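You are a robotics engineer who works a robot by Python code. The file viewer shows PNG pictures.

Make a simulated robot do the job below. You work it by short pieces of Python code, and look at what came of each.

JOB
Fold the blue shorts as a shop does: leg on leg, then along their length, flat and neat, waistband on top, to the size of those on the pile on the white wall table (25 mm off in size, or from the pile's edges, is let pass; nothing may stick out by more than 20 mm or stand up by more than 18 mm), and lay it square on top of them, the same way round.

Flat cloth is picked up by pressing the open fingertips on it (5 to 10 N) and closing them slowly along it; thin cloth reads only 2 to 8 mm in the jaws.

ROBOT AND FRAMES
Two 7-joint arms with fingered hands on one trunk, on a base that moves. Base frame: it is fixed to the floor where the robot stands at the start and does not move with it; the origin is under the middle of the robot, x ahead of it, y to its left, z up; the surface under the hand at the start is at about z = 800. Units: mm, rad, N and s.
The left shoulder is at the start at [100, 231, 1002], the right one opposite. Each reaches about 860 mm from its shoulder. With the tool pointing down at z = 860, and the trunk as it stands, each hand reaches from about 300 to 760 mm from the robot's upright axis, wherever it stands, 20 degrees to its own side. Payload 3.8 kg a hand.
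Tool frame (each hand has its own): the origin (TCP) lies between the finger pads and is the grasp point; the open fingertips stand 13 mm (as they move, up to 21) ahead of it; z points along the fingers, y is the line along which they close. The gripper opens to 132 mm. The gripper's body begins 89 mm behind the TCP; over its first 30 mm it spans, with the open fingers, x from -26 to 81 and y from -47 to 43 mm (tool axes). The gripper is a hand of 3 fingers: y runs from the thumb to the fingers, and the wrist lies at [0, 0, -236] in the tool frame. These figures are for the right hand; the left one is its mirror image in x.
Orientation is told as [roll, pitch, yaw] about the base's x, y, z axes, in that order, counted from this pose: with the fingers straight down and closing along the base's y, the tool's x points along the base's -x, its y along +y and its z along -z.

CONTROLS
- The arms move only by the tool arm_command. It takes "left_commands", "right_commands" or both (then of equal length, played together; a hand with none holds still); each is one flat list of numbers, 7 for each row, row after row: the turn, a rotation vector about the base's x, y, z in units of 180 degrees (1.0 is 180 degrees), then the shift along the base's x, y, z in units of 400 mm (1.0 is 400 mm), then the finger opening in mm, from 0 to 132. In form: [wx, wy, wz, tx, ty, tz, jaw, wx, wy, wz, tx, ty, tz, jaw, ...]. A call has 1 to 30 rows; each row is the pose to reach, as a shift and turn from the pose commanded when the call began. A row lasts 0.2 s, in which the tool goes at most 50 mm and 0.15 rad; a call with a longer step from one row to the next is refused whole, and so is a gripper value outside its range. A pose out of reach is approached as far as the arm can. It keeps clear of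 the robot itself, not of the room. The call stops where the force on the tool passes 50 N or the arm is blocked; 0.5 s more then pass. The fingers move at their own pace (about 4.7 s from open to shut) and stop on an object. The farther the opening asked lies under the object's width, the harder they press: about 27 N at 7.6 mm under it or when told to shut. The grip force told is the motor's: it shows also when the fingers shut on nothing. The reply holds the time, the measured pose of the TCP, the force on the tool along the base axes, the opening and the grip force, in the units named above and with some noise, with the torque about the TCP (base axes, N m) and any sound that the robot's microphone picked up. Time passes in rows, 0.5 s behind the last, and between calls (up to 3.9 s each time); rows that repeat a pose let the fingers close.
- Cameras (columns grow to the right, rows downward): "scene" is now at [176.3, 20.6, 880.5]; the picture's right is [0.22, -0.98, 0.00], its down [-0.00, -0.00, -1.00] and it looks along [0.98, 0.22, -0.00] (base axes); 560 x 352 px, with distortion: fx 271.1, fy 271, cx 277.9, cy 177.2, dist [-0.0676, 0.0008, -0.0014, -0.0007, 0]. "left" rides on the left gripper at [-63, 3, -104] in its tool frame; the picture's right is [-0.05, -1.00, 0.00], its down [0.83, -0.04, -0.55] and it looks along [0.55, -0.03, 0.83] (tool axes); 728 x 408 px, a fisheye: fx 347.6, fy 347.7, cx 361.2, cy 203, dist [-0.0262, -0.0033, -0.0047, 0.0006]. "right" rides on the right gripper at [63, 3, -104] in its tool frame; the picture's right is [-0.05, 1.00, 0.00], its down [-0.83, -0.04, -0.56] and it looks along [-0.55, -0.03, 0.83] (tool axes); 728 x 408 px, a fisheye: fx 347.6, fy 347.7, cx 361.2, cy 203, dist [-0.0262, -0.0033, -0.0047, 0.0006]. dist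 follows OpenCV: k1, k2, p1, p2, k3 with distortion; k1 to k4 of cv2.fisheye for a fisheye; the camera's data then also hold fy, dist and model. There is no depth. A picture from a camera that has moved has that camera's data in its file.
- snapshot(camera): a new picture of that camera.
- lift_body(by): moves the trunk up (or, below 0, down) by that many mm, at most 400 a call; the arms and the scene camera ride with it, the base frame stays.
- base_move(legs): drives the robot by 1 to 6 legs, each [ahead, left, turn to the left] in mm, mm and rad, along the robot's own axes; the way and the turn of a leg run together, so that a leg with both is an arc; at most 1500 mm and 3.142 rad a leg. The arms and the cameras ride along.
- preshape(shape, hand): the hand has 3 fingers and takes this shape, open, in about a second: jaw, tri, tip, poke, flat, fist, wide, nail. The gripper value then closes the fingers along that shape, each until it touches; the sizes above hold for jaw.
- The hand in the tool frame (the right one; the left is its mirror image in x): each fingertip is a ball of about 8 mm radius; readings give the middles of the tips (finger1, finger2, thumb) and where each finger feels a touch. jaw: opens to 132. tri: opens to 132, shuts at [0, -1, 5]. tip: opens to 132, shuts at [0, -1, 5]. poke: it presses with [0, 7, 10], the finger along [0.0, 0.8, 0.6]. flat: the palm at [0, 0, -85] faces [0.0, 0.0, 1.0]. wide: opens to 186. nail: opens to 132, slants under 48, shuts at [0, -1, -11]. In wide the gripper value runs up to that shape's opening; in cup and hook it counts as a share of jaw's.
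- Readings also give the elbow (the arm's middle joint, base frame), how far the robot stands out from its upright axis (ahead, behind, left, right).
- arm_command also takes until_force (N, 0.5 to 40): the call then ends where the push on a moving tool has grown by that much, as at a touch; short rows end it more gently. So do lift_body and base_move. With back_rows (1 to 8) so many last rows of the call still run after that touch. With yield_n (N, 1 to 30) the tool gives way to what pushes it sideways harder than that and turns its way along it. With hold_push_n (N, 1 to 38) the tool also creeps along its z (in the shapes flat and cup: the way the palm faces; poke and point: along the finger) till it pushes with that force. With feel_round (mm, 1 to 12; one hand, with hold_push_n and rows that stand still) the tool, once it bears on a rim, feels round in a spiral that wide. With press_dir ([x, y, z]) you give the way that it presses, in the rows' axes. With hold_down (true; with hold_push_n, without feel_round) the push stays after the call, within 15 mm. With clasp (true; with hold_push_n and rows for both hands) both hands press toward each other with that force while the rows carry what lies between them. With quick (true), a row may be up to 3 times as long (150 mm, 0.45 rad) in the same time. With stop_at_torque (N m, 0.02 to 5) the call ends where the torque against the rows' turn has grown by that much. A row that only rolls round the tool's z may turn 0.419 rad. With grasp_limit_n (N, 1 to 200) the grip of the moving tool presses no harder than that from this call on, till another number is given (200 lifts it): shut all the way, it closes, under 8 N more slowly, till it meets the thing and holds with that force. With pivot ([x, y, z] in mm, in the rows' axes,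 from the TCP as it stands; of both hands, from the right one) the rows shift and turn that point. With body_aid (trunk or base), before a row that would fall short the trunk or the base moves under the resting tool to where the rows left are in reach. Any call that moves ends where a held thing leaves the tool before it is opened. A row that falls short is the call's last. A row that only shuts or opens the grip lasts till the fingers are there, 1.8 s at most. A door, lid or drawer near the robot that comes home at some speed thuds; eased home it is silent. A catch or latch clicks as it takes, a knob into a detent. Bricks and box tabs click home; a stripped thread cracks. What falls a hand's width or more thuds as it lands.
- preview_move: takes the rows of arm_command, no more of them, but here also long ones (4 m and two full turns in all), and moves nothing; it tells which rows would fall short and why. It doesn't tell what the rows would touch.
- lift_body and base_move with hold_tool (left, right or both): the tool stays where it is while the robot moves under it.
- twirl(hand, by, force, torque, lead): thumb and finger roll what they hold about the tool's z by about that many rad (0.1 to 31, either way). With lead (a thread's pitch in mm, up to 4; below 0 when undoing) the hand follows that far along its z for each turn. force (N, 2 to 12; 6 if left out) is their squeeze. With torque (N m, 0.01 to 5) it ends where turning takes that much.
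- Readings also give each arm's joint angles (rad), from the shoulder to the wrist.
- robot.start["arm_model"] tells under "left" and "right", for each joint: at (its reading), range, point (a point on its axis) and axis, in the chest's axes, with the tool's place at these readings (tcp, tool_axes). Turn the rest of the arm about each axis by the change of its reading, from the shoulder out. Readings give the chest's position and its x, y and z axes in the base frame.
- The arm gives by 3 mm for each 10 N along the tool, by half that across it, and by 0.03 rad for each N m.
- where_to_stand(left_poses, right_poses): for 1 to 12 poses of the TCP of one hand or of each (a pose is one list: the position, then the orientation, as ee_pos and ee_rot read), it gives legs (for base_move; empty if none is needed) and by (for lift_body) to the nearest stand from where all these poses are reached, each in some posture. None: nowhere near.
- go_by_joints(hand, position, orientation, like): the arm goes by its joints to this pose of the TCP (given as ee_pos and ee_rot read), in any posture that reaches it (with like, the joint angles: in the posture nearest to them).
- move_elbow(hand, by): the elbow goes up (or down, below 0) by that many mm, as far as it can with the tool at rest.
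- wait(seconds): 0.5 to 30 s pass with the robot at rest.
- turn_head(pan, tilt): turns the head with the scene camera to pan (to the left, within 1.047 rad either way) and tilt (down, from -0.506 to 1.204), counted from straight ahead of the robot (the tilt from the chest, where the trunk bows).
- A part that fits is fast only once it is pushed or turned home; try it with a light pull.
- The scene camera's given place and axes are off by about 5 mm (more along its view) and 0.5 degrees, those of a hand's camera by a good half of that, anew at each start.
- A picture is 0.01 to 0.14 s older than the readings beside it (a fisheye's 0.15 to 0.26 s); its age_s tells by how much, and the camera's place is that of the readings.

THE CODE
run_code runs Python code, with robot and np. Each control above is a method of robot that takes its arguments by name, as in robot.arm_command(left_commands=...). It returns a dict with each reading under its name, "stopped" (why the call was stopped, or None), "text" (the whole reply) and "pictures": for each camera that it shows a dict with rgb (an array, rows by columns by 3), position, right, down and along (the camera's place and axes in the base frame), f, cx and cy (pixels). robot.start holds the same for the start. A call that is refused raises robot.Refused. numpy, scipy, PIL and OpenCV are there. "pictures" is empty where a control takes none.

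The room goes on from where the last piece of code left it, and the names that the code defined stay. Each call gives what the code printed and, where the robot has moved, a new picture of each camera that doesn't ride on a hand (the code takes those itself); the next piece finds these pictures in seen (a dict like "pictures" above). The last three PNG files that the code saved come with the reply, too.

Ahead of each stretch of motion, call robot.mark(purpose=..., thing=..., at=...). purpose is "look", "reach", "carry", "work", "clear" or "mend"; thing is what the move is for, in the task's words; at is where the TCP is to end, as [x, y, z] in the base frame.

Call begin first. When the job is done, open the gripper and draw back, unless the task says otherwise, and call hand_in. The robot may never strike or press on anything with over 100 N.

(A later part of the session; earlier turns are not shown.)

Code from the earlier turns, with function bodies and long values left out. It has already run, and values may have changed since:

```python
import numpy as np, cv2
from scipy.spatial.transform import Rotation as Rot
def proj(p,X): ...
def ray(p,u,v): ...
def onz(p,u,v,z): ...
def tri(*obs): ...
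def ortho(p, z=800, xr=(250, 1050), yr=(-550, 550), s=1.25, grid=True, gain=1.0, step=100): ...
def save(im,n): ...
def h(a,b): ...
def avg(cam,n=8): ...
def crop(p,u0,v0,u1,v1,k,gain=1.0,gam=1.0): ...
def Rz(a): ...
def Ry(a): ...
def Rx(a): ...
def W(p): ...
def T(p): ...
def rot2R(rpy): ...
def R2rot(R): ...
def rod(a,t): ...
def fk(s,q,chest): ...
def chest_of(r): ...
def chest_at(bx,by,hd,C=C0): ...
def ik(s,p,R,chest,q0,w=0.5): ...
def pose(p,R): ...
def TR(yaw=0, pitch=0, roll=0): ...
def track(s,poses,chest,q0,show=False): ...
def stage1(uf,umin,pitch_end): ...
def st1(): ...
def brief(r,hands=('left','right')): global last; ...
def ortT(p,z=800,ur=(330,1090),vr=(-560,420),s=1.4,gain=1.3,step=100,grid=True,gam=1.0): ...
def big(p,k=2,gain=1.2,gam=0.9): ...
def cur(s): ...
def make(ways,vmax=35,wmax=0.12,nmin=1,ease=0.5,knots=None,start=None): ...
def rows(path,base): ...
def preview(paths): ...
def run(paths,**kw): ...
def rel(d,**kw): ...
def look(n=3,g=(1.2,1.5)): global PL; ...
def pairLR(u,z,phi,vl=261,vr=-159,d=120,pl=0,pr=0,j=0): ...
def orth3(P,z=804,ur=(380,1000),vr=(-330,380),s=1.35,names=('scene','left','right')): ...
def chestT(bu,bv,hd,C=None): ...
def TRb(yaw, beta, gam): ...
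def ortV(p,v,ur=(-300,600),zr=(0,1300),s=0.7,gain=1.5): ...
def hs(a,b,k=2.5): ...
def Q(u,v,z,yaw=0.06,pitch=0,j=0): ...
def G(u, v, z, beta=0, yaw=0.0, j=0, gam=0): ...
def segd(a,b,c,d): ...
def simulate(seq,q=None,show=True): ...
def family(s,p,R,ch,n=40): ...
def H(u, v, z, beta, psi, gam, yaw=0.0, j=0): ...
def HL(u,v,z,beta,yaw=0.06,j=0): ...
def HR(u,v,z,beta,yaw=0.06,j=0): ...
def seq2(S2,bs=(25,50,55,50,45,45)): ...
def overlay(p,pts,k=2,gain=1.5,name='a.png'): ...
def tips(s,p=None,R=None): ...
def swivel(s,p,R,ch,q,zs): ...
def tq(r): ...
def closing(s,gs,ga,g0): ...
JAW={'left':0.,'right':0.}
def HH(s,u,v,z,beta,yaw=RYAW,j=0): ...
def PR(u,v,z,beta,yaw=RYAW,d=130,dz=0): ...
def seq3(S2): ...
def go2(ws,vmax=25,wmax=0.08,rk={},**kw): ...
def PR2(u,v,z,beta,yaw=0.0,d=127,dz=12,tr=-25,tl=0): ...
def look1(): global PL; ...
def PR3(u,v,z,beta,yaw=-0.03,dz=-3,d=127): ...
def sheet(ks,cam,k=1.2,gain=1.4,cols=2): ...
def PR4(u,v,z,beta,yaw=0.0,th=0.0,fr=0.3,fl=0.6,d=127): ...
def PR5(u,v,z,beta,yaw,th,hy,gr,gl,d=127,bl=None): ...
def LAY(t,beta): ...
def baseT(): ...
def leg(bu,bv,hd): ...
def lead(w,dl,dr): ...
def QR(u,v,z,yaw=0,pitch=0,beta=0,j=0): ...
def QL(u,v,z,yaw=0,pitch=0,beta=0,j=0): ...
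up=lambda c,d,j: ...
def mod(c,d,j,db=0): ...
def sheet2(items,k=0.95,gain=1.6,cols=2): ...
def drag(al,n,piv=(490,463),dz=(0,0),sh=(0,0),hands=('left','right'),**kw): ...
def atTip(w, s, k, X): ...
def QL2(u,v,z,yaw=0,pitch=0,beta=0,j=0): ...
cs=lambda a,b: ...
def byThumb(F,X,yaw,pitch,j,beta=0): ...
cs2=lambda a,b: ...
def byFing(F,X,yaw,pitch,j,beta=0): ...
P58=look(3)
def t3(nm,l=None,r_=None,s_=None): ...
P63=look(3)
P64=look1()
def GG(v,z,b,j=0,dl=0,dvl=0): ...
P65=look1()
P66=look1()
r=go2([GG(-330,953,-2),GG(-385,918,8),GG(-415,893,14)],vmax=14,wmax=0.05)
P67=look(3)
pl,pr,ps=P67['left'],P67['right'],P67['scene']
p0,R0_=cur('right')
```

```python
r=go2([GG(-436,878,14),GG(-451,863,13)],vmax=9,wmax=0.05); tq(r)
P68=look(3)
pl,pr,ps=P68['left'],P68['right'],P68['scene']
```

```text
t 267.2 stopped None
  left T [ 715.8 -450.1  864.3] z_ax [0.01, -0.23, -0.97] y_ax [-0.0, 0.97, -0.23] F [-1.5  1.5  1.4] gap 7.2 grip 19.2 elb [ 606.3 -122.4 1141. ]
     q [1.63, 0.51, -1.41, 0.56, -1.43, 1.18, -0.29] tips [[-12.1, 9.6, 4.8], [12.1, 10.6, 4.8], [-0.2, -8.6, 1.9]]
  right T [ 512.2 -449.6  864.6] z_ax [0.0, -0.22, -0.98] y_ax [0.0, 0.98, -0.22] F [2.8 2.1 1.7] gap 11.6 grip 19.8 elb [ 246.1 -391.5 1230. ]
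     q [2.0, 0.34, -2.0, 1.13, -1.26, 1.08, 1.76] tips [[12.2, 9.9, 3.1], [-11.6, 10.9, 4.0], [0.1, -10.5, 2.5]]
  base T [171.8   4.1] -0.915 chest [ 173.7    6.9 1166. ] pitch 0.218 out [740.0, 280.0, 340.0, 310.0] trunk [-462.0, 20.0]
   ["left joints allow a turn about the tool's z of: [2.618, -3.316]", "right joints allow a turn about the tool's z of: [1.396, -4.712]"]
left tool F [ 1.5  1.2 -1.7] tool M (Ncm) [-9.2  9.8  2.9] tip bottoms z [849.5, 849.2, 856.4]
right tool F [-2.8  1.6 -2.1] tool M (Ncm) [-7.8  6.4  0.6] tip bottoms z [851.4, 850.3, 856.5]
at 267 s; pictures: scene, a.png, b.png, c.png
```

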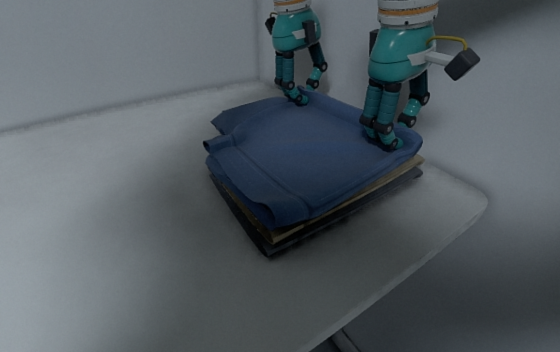

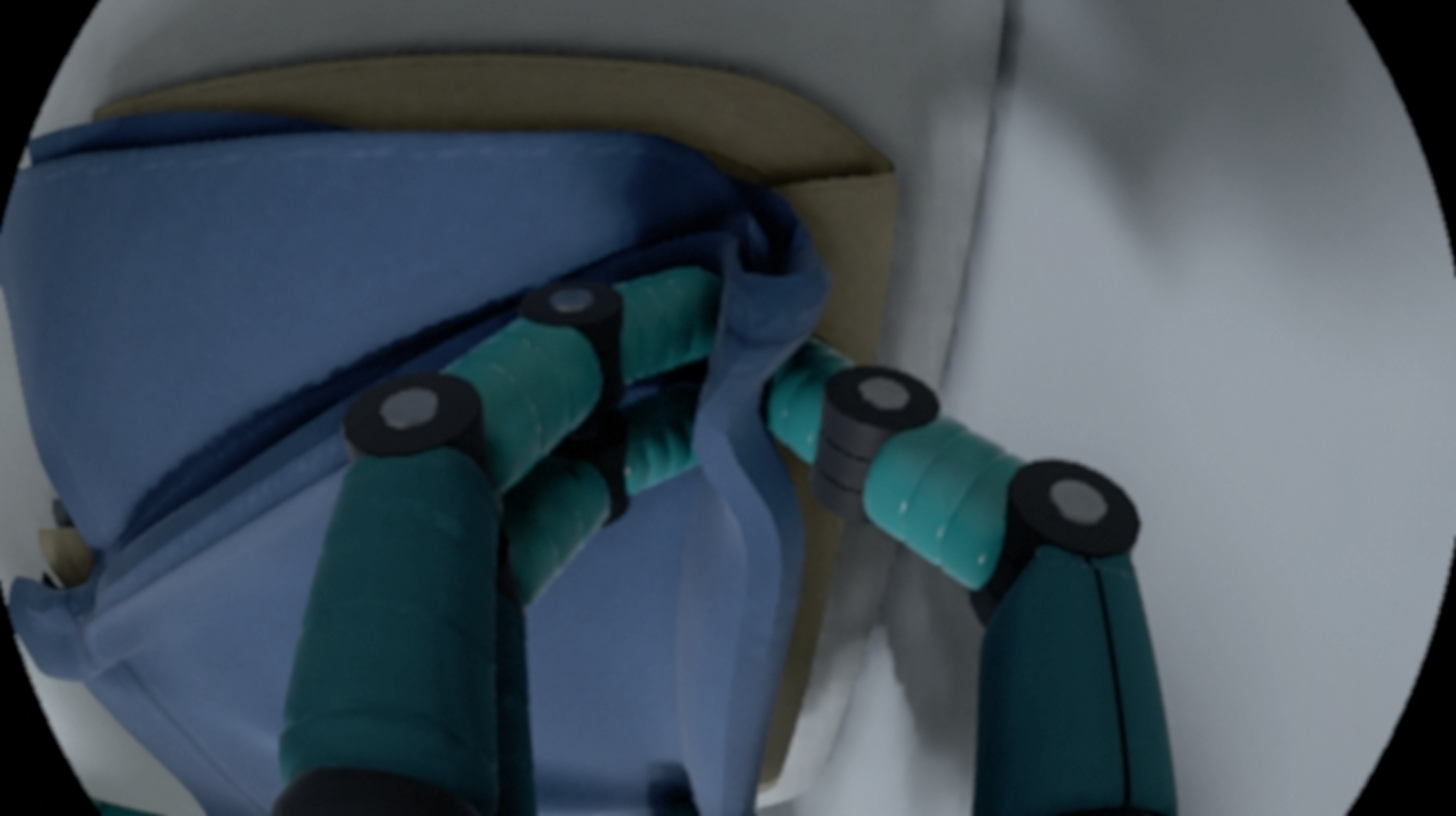

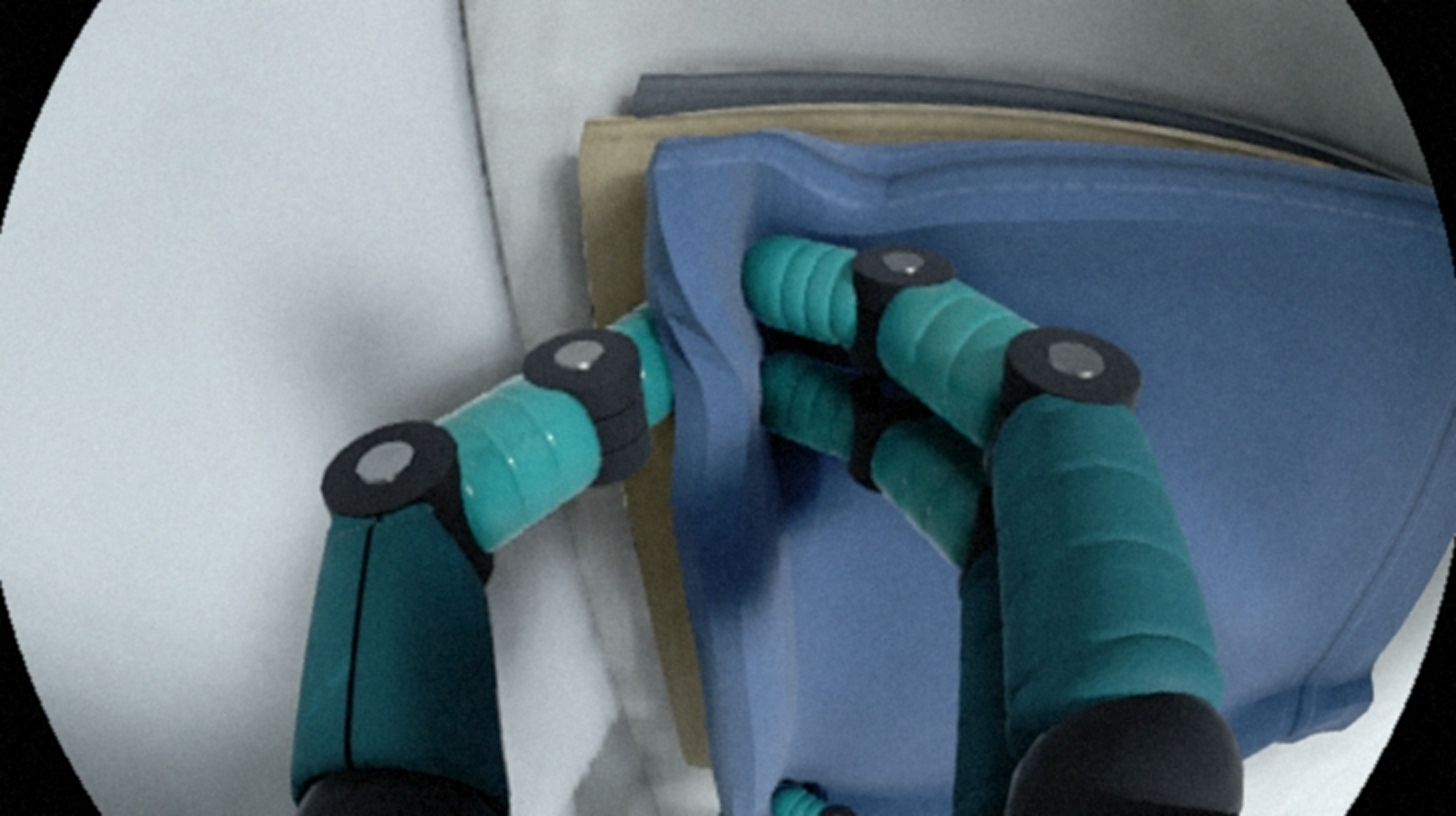

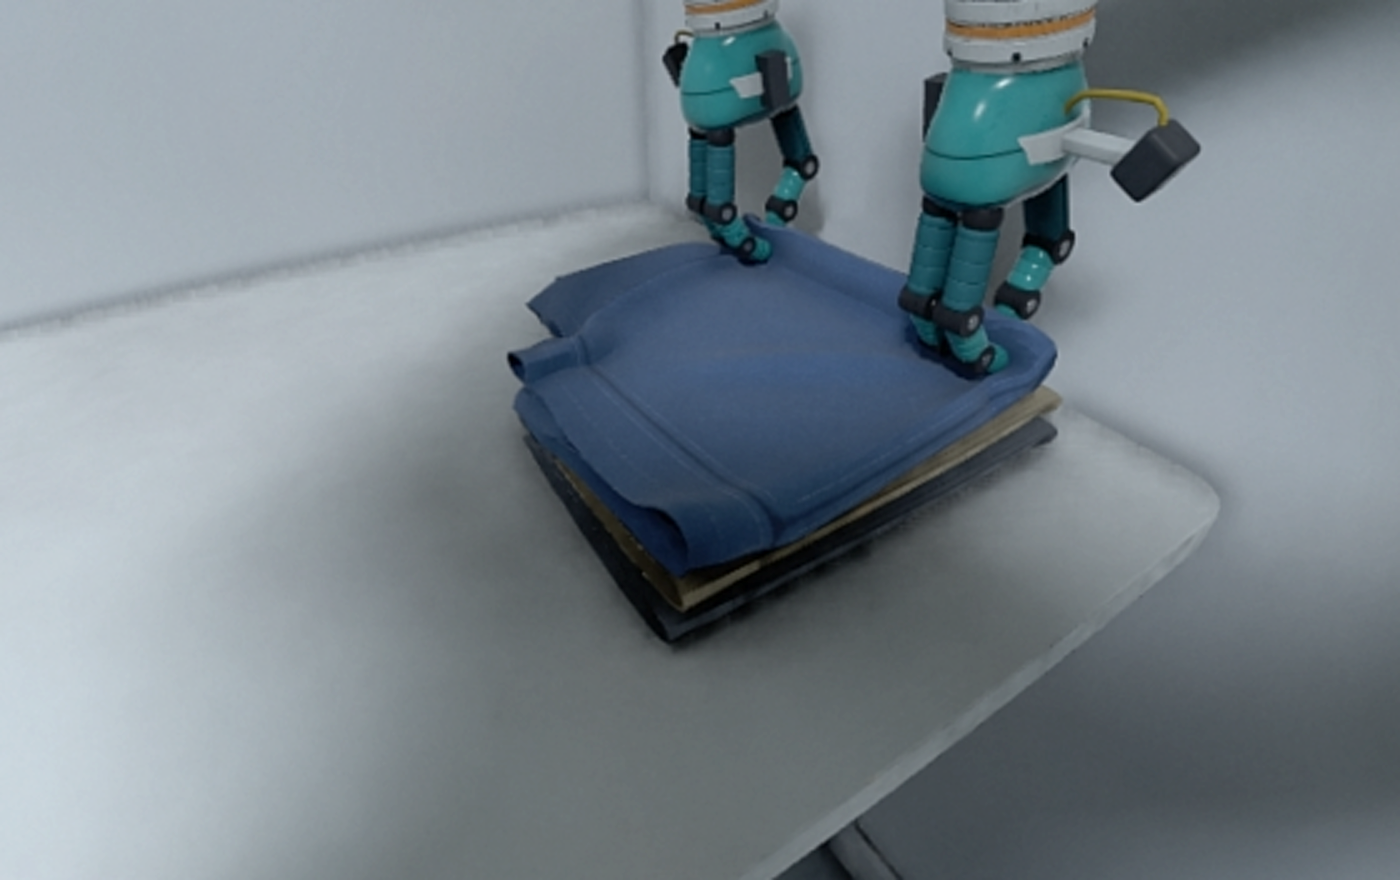

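```python
t3('waist far top',l=(22,580),r_=(1368,712),s_=(508,354))
t3('waist far top',l=(22,580),s_=(508,354))
t3('hem far',l=(14,175),s_=(526,304))
t3('hem far bot',l=(30,143),s_=(560,277))
print('waist near bottom',[T(onz(ps,*hs(680,574),z)).round().tolist() for z in (826,832,838)])
print('waist far bottom',[T(onz(ps,*hs(513,405),z)).round().tolist() for z in (826,832,838)])
save(crop(ps,190,80,440,270,5.6,2.0),'a.png')
save(ortT(pl,834,(420,820),(-550,-150),2.2,1.7,50),'b.png')
save(ortT(pr,842,(420,820),(-550,-150),2.2,1.7,50),'c.png')
```

```text
waist far top [ 644.7 -215.7  852.3] [[-5.7, 13.0], [-9.5, -2.1], [-1.1, 3.3]]
waist far top [ 653.6 -223.6  848.7] [[-4.5, 0.2], [2.5, 1.5]]
hem far [ 768.8 -273.6  824.9] [[-3.9, -0.5], [1.3, 0.9]]
hem far bot [ 773.9 -301.5  840. ] [[0.8, 0.2], [-0.2, -0.2]]
waist near bottom [[481.0, -227.0, 826.0], [476.0, -224.0, 832.0], [471.0, -221.0, 838.0]]
waist far bottom [[643.0, -215.0, 826.0], [633.0, -213.0, 832.0], [623.0, -210.0, 838.0]]
at 267 s; pictures: a.png, b.png, c.png
```

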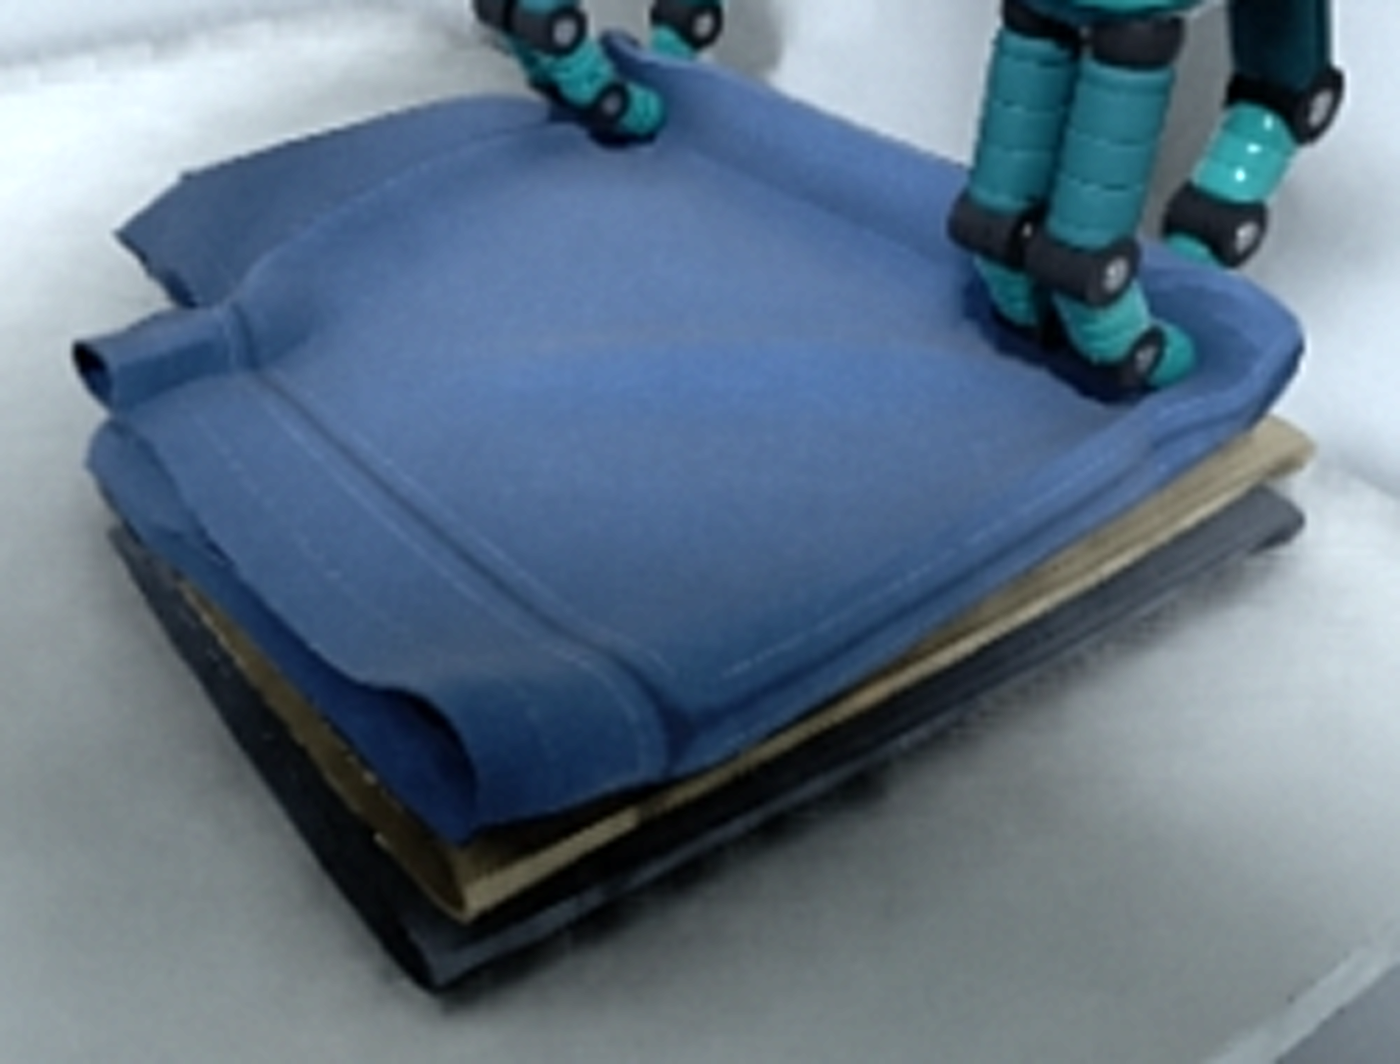

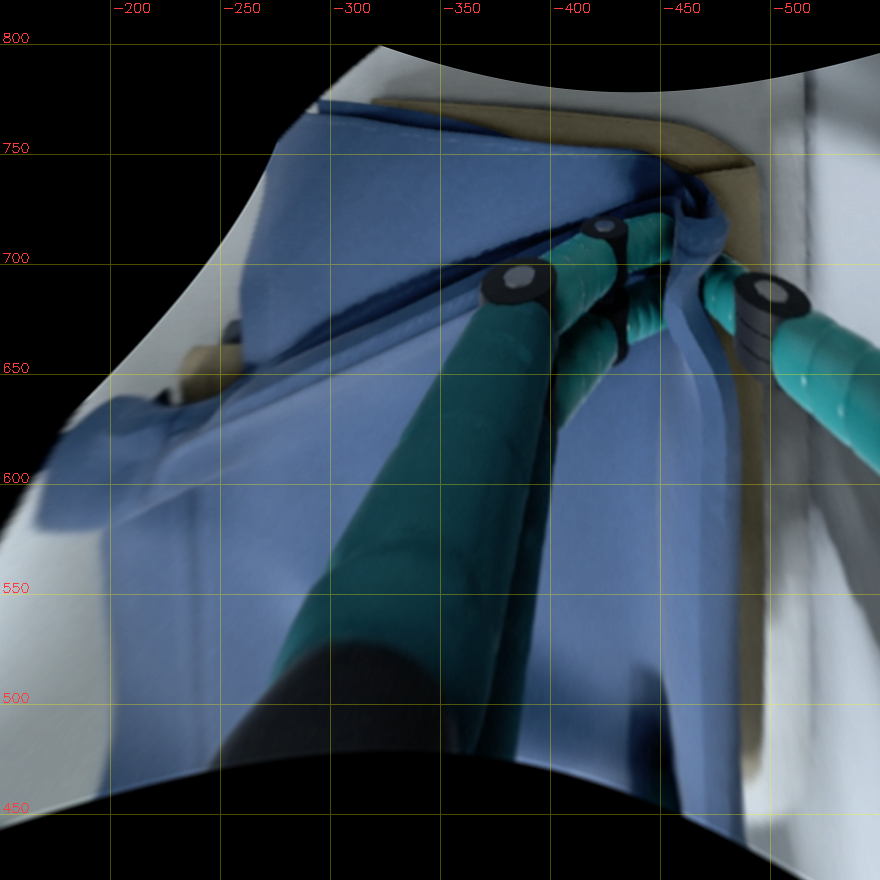

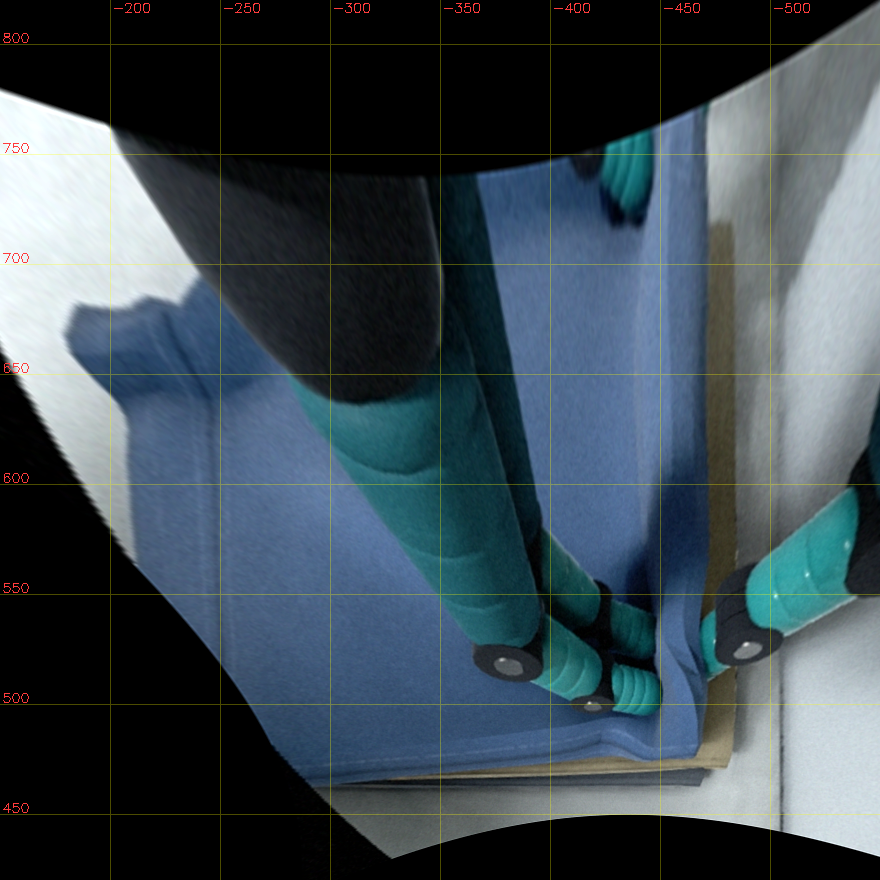

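```python
r=go2([GG(-452,867,13,dvl=-3),GG(-455,864,14,dvl=-5)],vmax=4,wmax=0.05); tq(r)
def fingc(s):
    t=tips(s); return T((t[0]+t[1])/2)
FL,FR=fingc('left'),fingc('right'); print(FL,FR)
def GF(X,b,j):
    w=G(0,0,0,b,0,j); return (W(X)-w[1]@np.array([0,max(j/2+4.5,10.3) if j<40 else j/2+7,4.6]),w[1],j)
robot.mark(purpose="clear",thing="fold of the blue shorts",at=W([512,-463,870]).tolist())
ws=[(GF(FL+[0,0,-1],16,16),GF(FR+[0,0,-1],16,18)),(GF(FL+[0,0,-2],20,22),GF(FR+[0,0,-2],20,23)),(GF(FL+[0,0,-2],24,28),GF(FR+[0,0,-2],24,28))]
JAW['left']=8; JAW['right']=12
r=go2(ws,vmax=4,wmax=0.035,ease=0.2); tq(r)
P69=look(3)
pl,pr,ps=P69['left'],P69['right'],P69['scene']
```

```text
t 268.6 stopped None
  left T [ 716.6 -460.4  863.4] z_ax [-0.0, -0.24, -0.97] y_ax [0.0, 0.97, -0.24] F [-2.7  1.8  1.3] gap 7.2 grip 20.0 elb [ 580.7 -142.3 1137. ]
     q [1.64, 0.41, -1.39, 0.35, -1.4, 1.19, -0.41] tips [[-12.1, 9.6, 4.8], [12.1, 10.6, 4.8], [-0.2, -8.6, 1.9]]
  right T [ 512.3 -455.6  864. ] z_ax [0.01, -0.25, -0.97] y_ax [-0.0, 0.97, -0.25] F [3.  1.2 2.2] gap 11.6 grip 19.8 elb [ 246.4 -389.8 1231.1]
     q [2.0, 0.33, -2.02, 1.13, -1.29, 1.06, 1.77] tips [[12.2, 9.9, 3.1], [-12.6, 9.8, 3.8], [0.1, -10.5, 2.5]]
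  base T [171.8   4.1] -0.915 chest [ 173.1    7.3 1167.1] pitch 0.214 out [740.0, 280.0, 320.0, 310.0] trunk [-462.0, 20.0]
   ["left joints allow a turn about the tool's z of: [2.618, -3.316]", "right joints allow a turn about the tool's z of: [1.222, -4.712]"]
left tool F [ 2.7  1.4 -1.7] tool M (Ncm) [ 0.9 10.1  2.7] tip bottoms z [848.4, 848.2, 855.6]
right tool F [-3.   0.6 -2.4] tool M (Ncm) [-6.6  4.8  1.9] tip bottoms z [850.5, 850.0, 856.2]
[ 716.6 -451.8  856.3] [ 512.5 -446.9  858.2]
t 270.2 stopped None
  left T [ 717.1 -467.7  866.1] z_ax [0.0, -0.41, -0.91] y_ax [-0.01, 0.91, -0.41] F [ 0.7 -0.7  1.1] gap 30.0 grip 0.1 elb [ 636.9  -88.7 1138. ]
     q [1.57, 0.64, -1.38, 0.79, -1.45, 0.96, -0.2] tips [[-12.7, 24.6, 5.0], [11.5, 25.8, 4.8], [0.5, -22.4, 5.5]]
  right T [ 511.8 -463.   866.9] z_ax [-0.01, -0.41, -0.91] y_ax [0.0, 0.91, -0.41] F [ 0.1 -0.4  1. ] gap 29.2 grip 8.7 elb [ 259.7 -371.3 1242. ]
     q [2.06, 0.27, -2.11, 1.18, -1.4, 1.05, 1.95] tips [[11.9, 24.3, 4.7], [-11.6, 23.8, 5.4], [0.2, -21.6, 4.1]]
  base T [171.9   4.1] -0.915 chest [ 173.3    6.9 1167. ] pitch 0.214 out [750.0, 280.0, 380.0, 310.0] trunk [-462.0, 20.0]
   ["left joints allow a turn about the tool's z of: [2.793, -3.316]", "right joints allow a turn about the tool's z of: [1.047, -4.887]"]
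left tool F [-0.7 -1.1 -0.7] tool M (Ncm) [4.3 9.2 6.8] tip bottoms z [843.5, 843.2, 862.2]
right tool F [-0.1 -0.8 -0.7] tool M (Ncm) [-4.6  5.7  1.8] tip bottoms z [844.8, 844.2, 863.9]
at 270 s; pictures: scene, a.png, b.png, c.png
```

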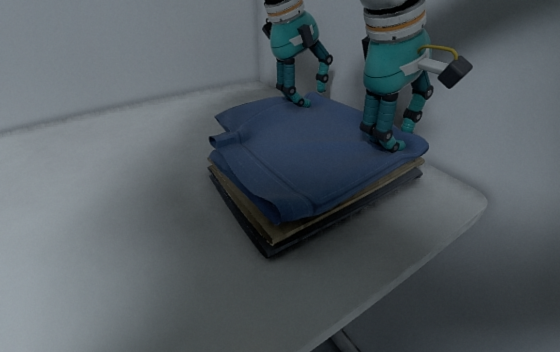

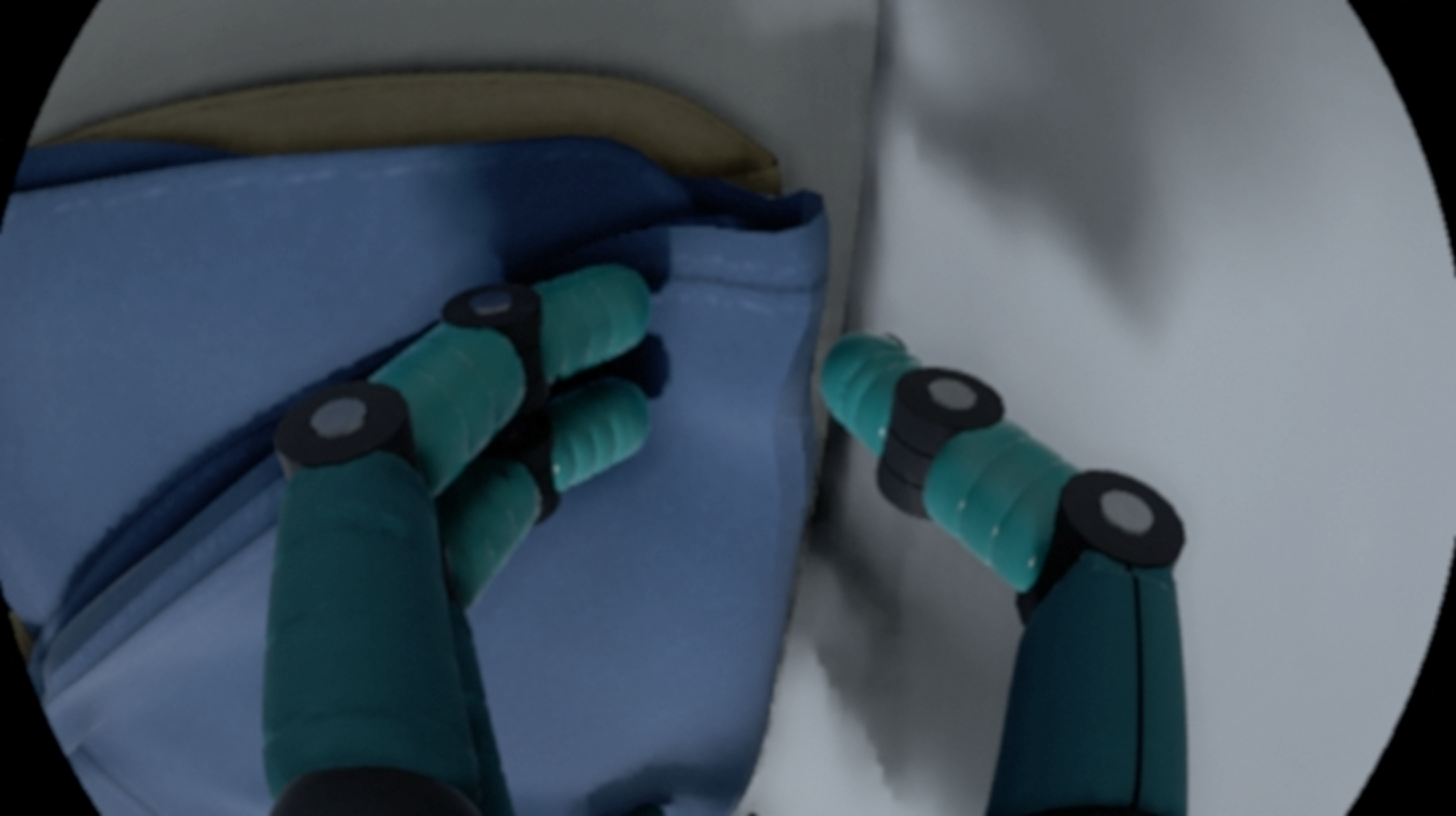

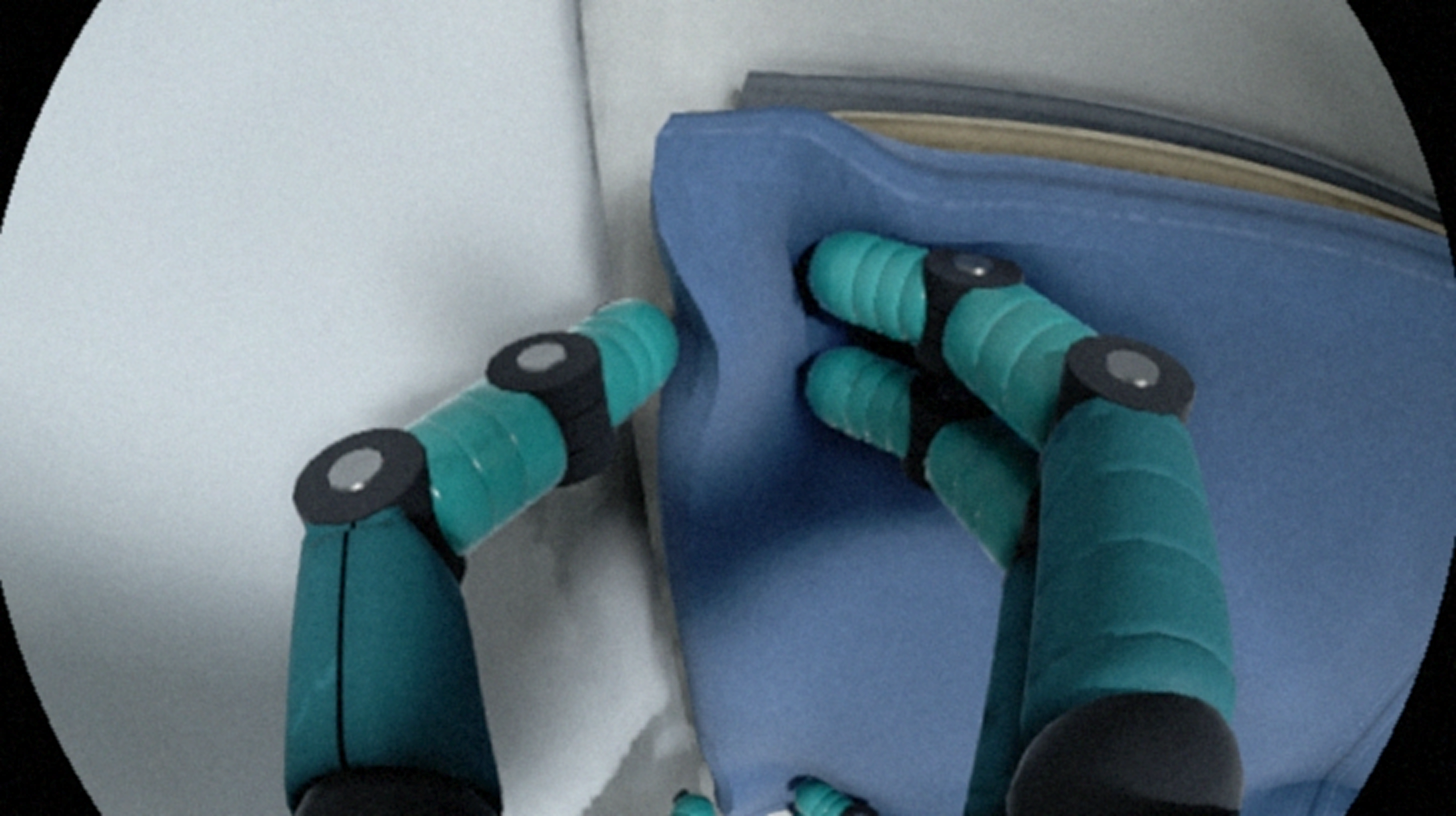

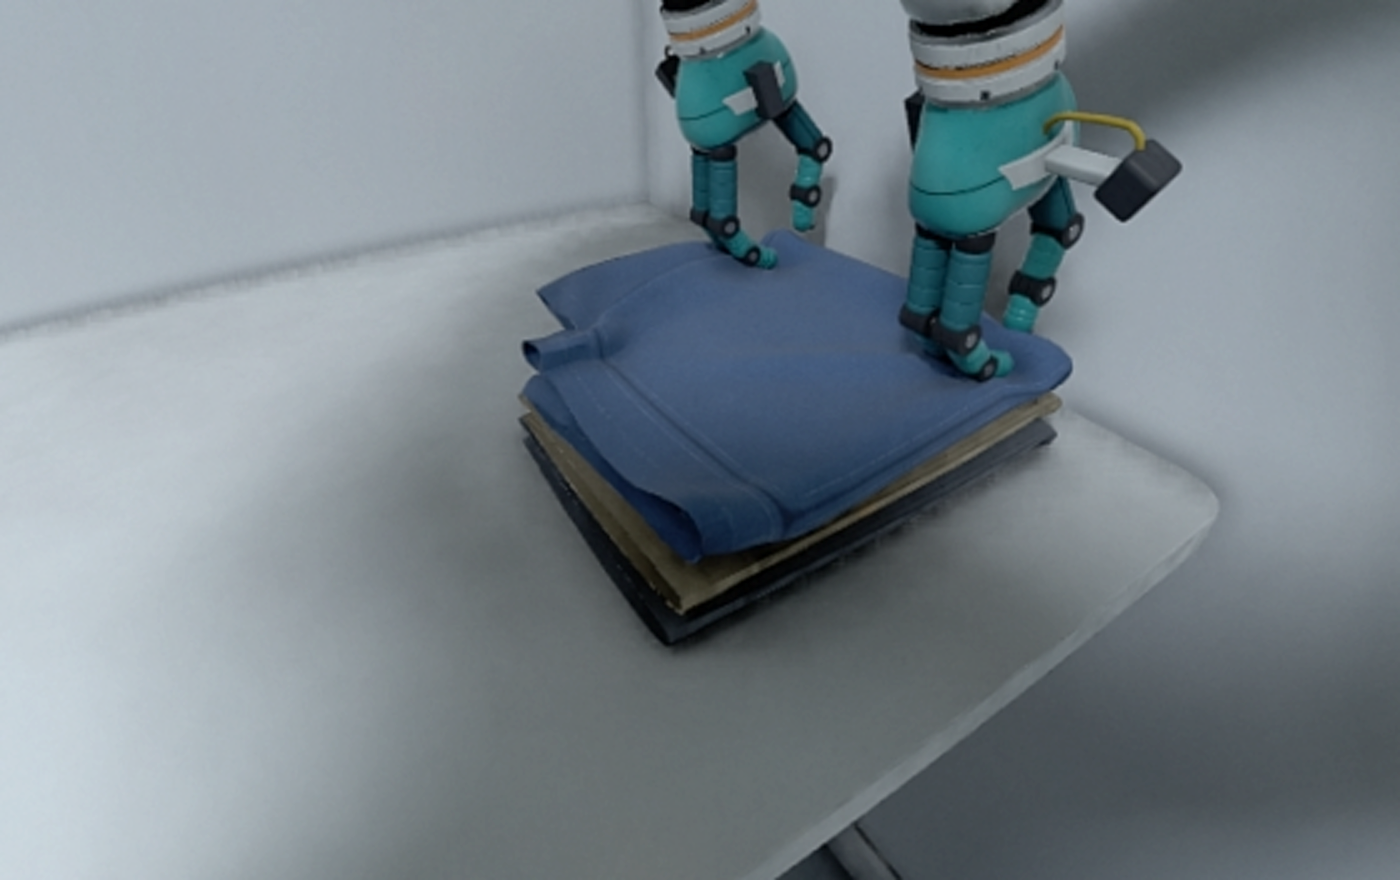

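```python
robot.mark(purpose="clear",thing="blue shorts on the pile",at=W([512,-400,950]).tolist())
JAW['left']=JAW['right']=28
r=go2([GG(-461,885,23,28,dvl=-5),GG(-440,925,17,28,dvl=-3),GG(-400,950,10,28)],vmax=16,wmax=0.06); tq(r)
P70=look(5,(1.6,1.6))
pl,pr,ps=P70['left'],P70['right'],P70['scene']
```

```text
t 271.7 stopped stopped in row 4 (right hand): the held thing left the tool; the commanded pose is now the measured one
  left T [ 716.6 -461.1  898.2] z_ax [0.0, -0.37, -0.93] y_ax [0.0, 0.93, -0.37] F [ 0.5  0.  -1.6] gap 26.4 grip 0.1 elb [ 640.   -87.4 1158. ]
     q [1.62, 0.67, -1.38, 0.82, -1.44, 1.06, -0.18] tips [[-11.8, 22.4, 5.5], [11.5, 22.0, 5.5], [0.5, -22.4, 5.5]]
  right T [ 512.5 -456.8  897.9] z_ax [0.01, -0.37, -0.93] y_ax [-0.0, 0.93, -0.37] F [ 0.2 -0.3  0. ] gap 28.8 grip 0.1 elb [ 249.8 -377.  1263. ]
     q [2.1, 0.32, -2.06, 1.23, -1.35, 1.08, 1.9] tips [[12.2, 22.3, 5.5], [-11.0, 22.4, 5.0], [0.3, -22.6, 4.1]]
  base T [171.9   4.1] -0.915 chest [ 173.6    6.7 1167. ] pitch 0.215 out [740.0, 280.0, 380.0, 310.0] trunk [-462.0, 20.0]
   ["left joints allow a turn about the tool's z of: [2.793, -3.142]", "right joints allow a turn about the tool's z of: [1.047, -4.887]", 'stopped in row 4 (right hand): the held thing left the tool; the commanded pose is now the measured one']
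left tool F [-0.5  0.6  1.5] tool M (Ncm) [9.3 9.1 6.1] tip bottoms z [876.9, 877.0, 893.3]
right tool F [-0.2 -0.3  0.1] tool M (Ncm) [-3.4  3.5  1.8] tip bottoms z [876.5, 877.0, 894.5]
at 272 s; pictures: scene, a.png, b.png, c.png
```

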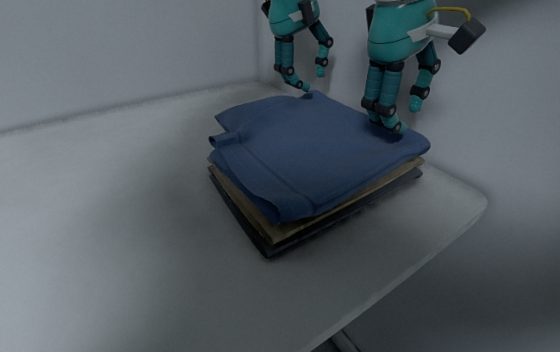

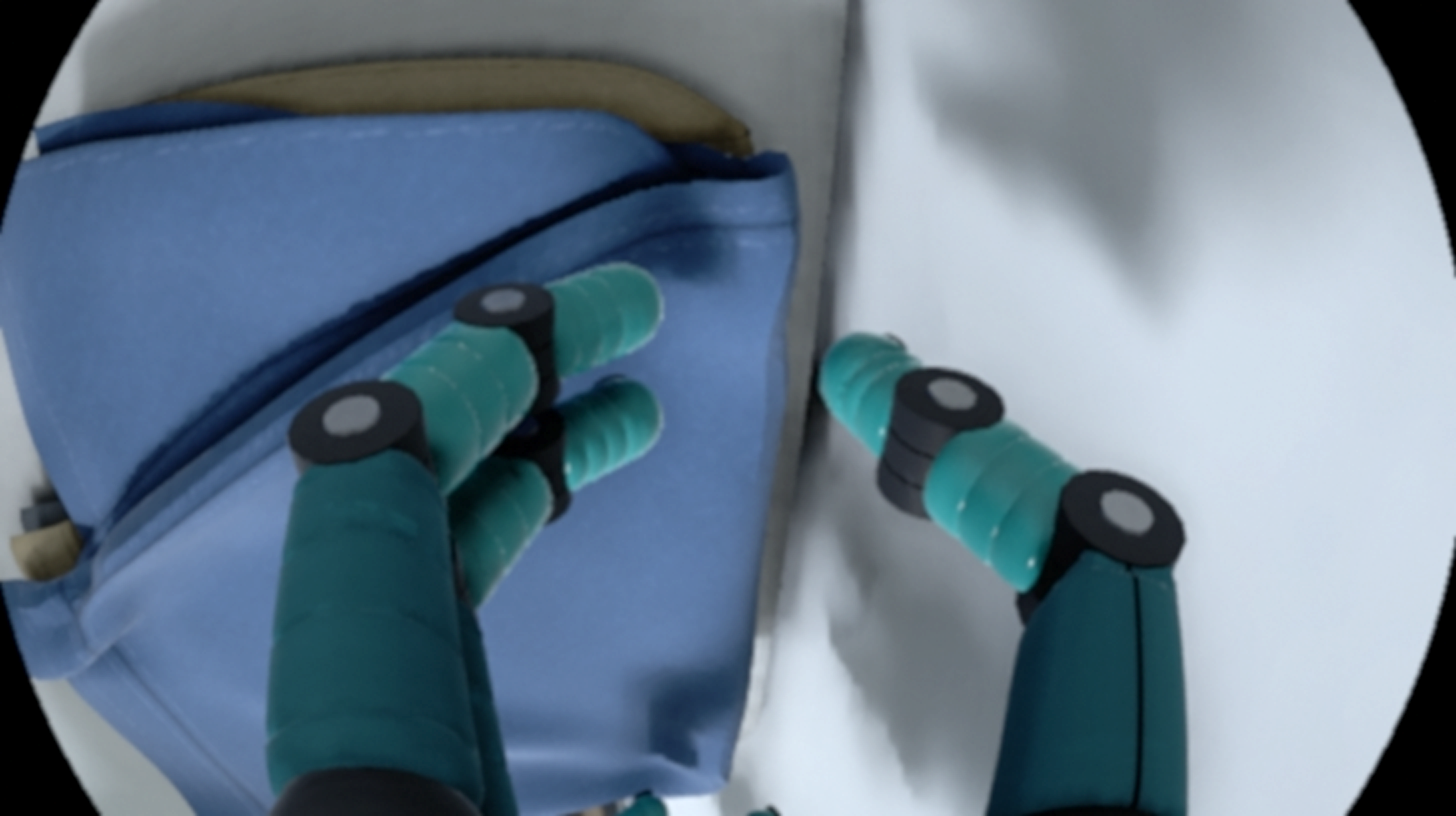

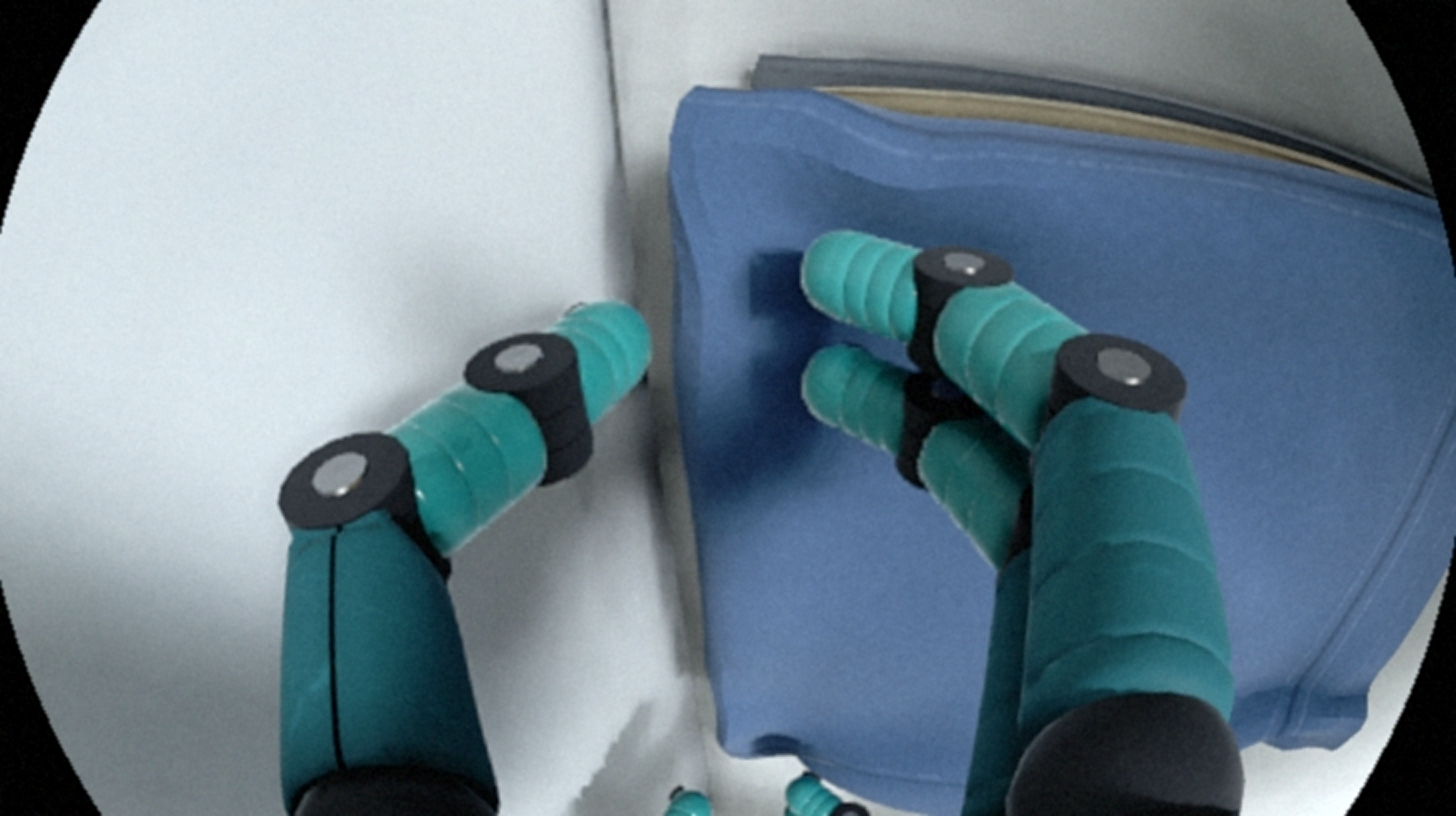

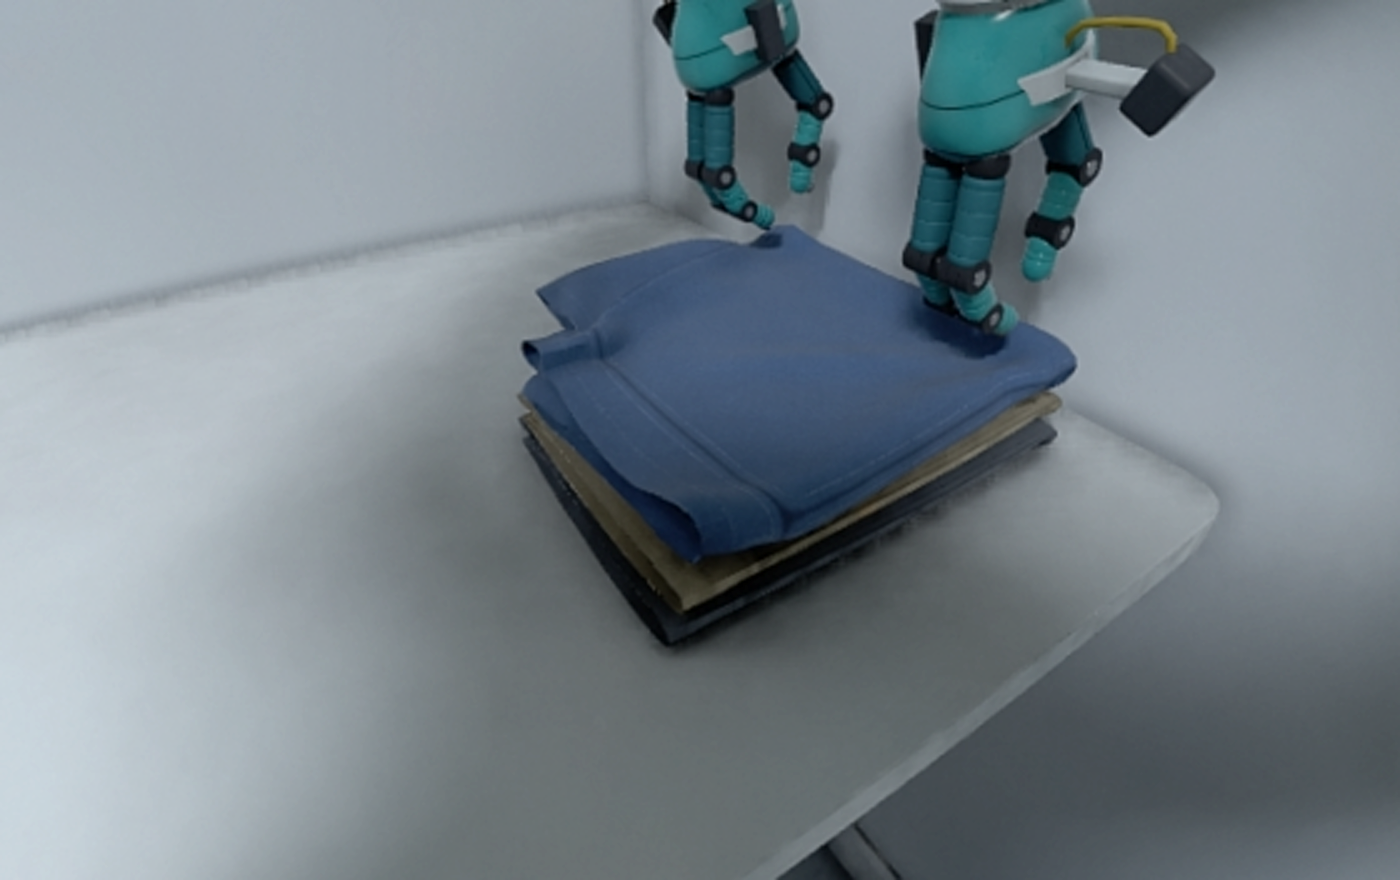

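```python
from scipy.optimize import least_squares
OBS={
'A':[(P63,'left',1186,483),(P63,'right',168,162),(P64,'left',1186,477),(P64,'right',168,165),(P64,'scene',1062,401),(P66,'right',145,197),(P67,'right',518,112),(P68,'right',585,121)],
'B':[(P63,'left',1288,178),(P63,'right',274,465),(P63,'scene',1243,286),(P64,'left',1288,172),(P64,'right',274,467),(P64,'scene',780,260),(P65,'right',192,659),(P66,'left',1312,218),(P67,'left',960,150),(P68,'left',897,174)],
'C':[(P63,'left',1094,70),(P64,'left',1095,64),(P64,'scene',566,304),(P65,'left',1213,104),(P66,'left',910,25),(P67,'left',245,58)],
'D':[(P63,'left',1077,92),(P64,'left',1077,86),(P64,'scene',560,316),(P65,'left',1178,138),(P66,'left',866,72)],
'E':[(P63,'left',952,228),(P64,'left',952,222),(P64,'scene',518,393),(P58,'scene',1030,367),(P65,'left',980,320)],
'F':[(P63,'right',490,60),(P63,'scene',1268,582),(P64,'right',490,64),(P64,'scene',683,607),(P65,'right',455,76),(P66,'right',791,41)],
'G':[(P63,'right',185,145),(P64,'right',186,149),(P64,'scene',1057,433),(P66,'right',171,165),(P67,'right',567,73),(P68,'right',641,75),(P70,'right',760,55)],
}
cams=['left','right','scene']
def corr(p,x):
    q=dict(p); M=np.c_[p['right'],p['down'],p['along']]
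    M2=M@Rot.from_rotvec(x[:3]).as_matrix()
    q['right'],q['down'],q['along']=M2[:,0],M2[:,1],M2[:,2]; q['position']=np.array(p['position'])+M@x[3:]
    return q
def px(c,a,b): return hs(a,b) if c=='scene' else h(a,b)
names=list(OBS)
X0=[tri(*[(P_[c],*px(c,a,b)) for P_,c,a,b in OBS[n]])[0] for n in names]
def res(z):
    out=[]
    for i,n in enumerate(names):
        X=z[18+3*i:21+3*i]
        for P_,c,a,b in OBS[n]:
            k=cams.index(c); out+=list((proj(corr(P_[c],z[6*k:6*k+6]),X)-np.array(px(c,a,b)))/1.2)
    for k in range(3):
        out+=list(z[6*k:6*k+3]/0.009)+list(z[6*k+3:6*k+6]/(4 if k<2 else 5))
    return np.array(out)
sol=least_squares(res,np.r_[np.zeros(18),np.ravel(X0)],loss='soft_l1')
CAL={c:sol.x[6*k:6*k+6] for k,c in enumerate(cams)}
for c in cams: print(c,np.degrees(CAL[c][:3]).round(2),CAL[c][3:].round(1))
for i,n in enumerate(names): print(n,T(sol.x[18+3*i:21+3*i]).round(1))
rr=res(sol.x)[:-18]*1.2; print('rms',rr.std(),abs(rr).max())
def tc(nm,*obs):
    X,res_=tri(*[(corr(P_[c],CAL[c]),*px(c,a,b)) for P_,c,a,b in obs]); print(nm,T(X).round(1),[x.tolist() for x in res_]); return X
save(crop(P70['scene'],195,80,445,270,5.6,2.1),'a.png')
```

```text
left [ 0.8 -0.3  0.5] [-4.6 -1.   3.7]
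right [-0.2 -0.3  0.1] [-1.4  1.6  0.9]
scene [ 0.1  0.1 -0.1] [-0.5 -2.4 -6.3]
A [ 475.6 -487.4  831.5]
B [ 745.1 -488.8  830.9]
C [ 777.6 -306.1  819.5]
D [ 758.9 -292.5  822. ]
E [ 662.  -224.   825.3]
F [ 469.4 -221.6  824.1]
G [ 468.4 -479.9  814.8]
rms 0.61456597589045 1.7275600205509534
at 272 s; pictures: a.png
```

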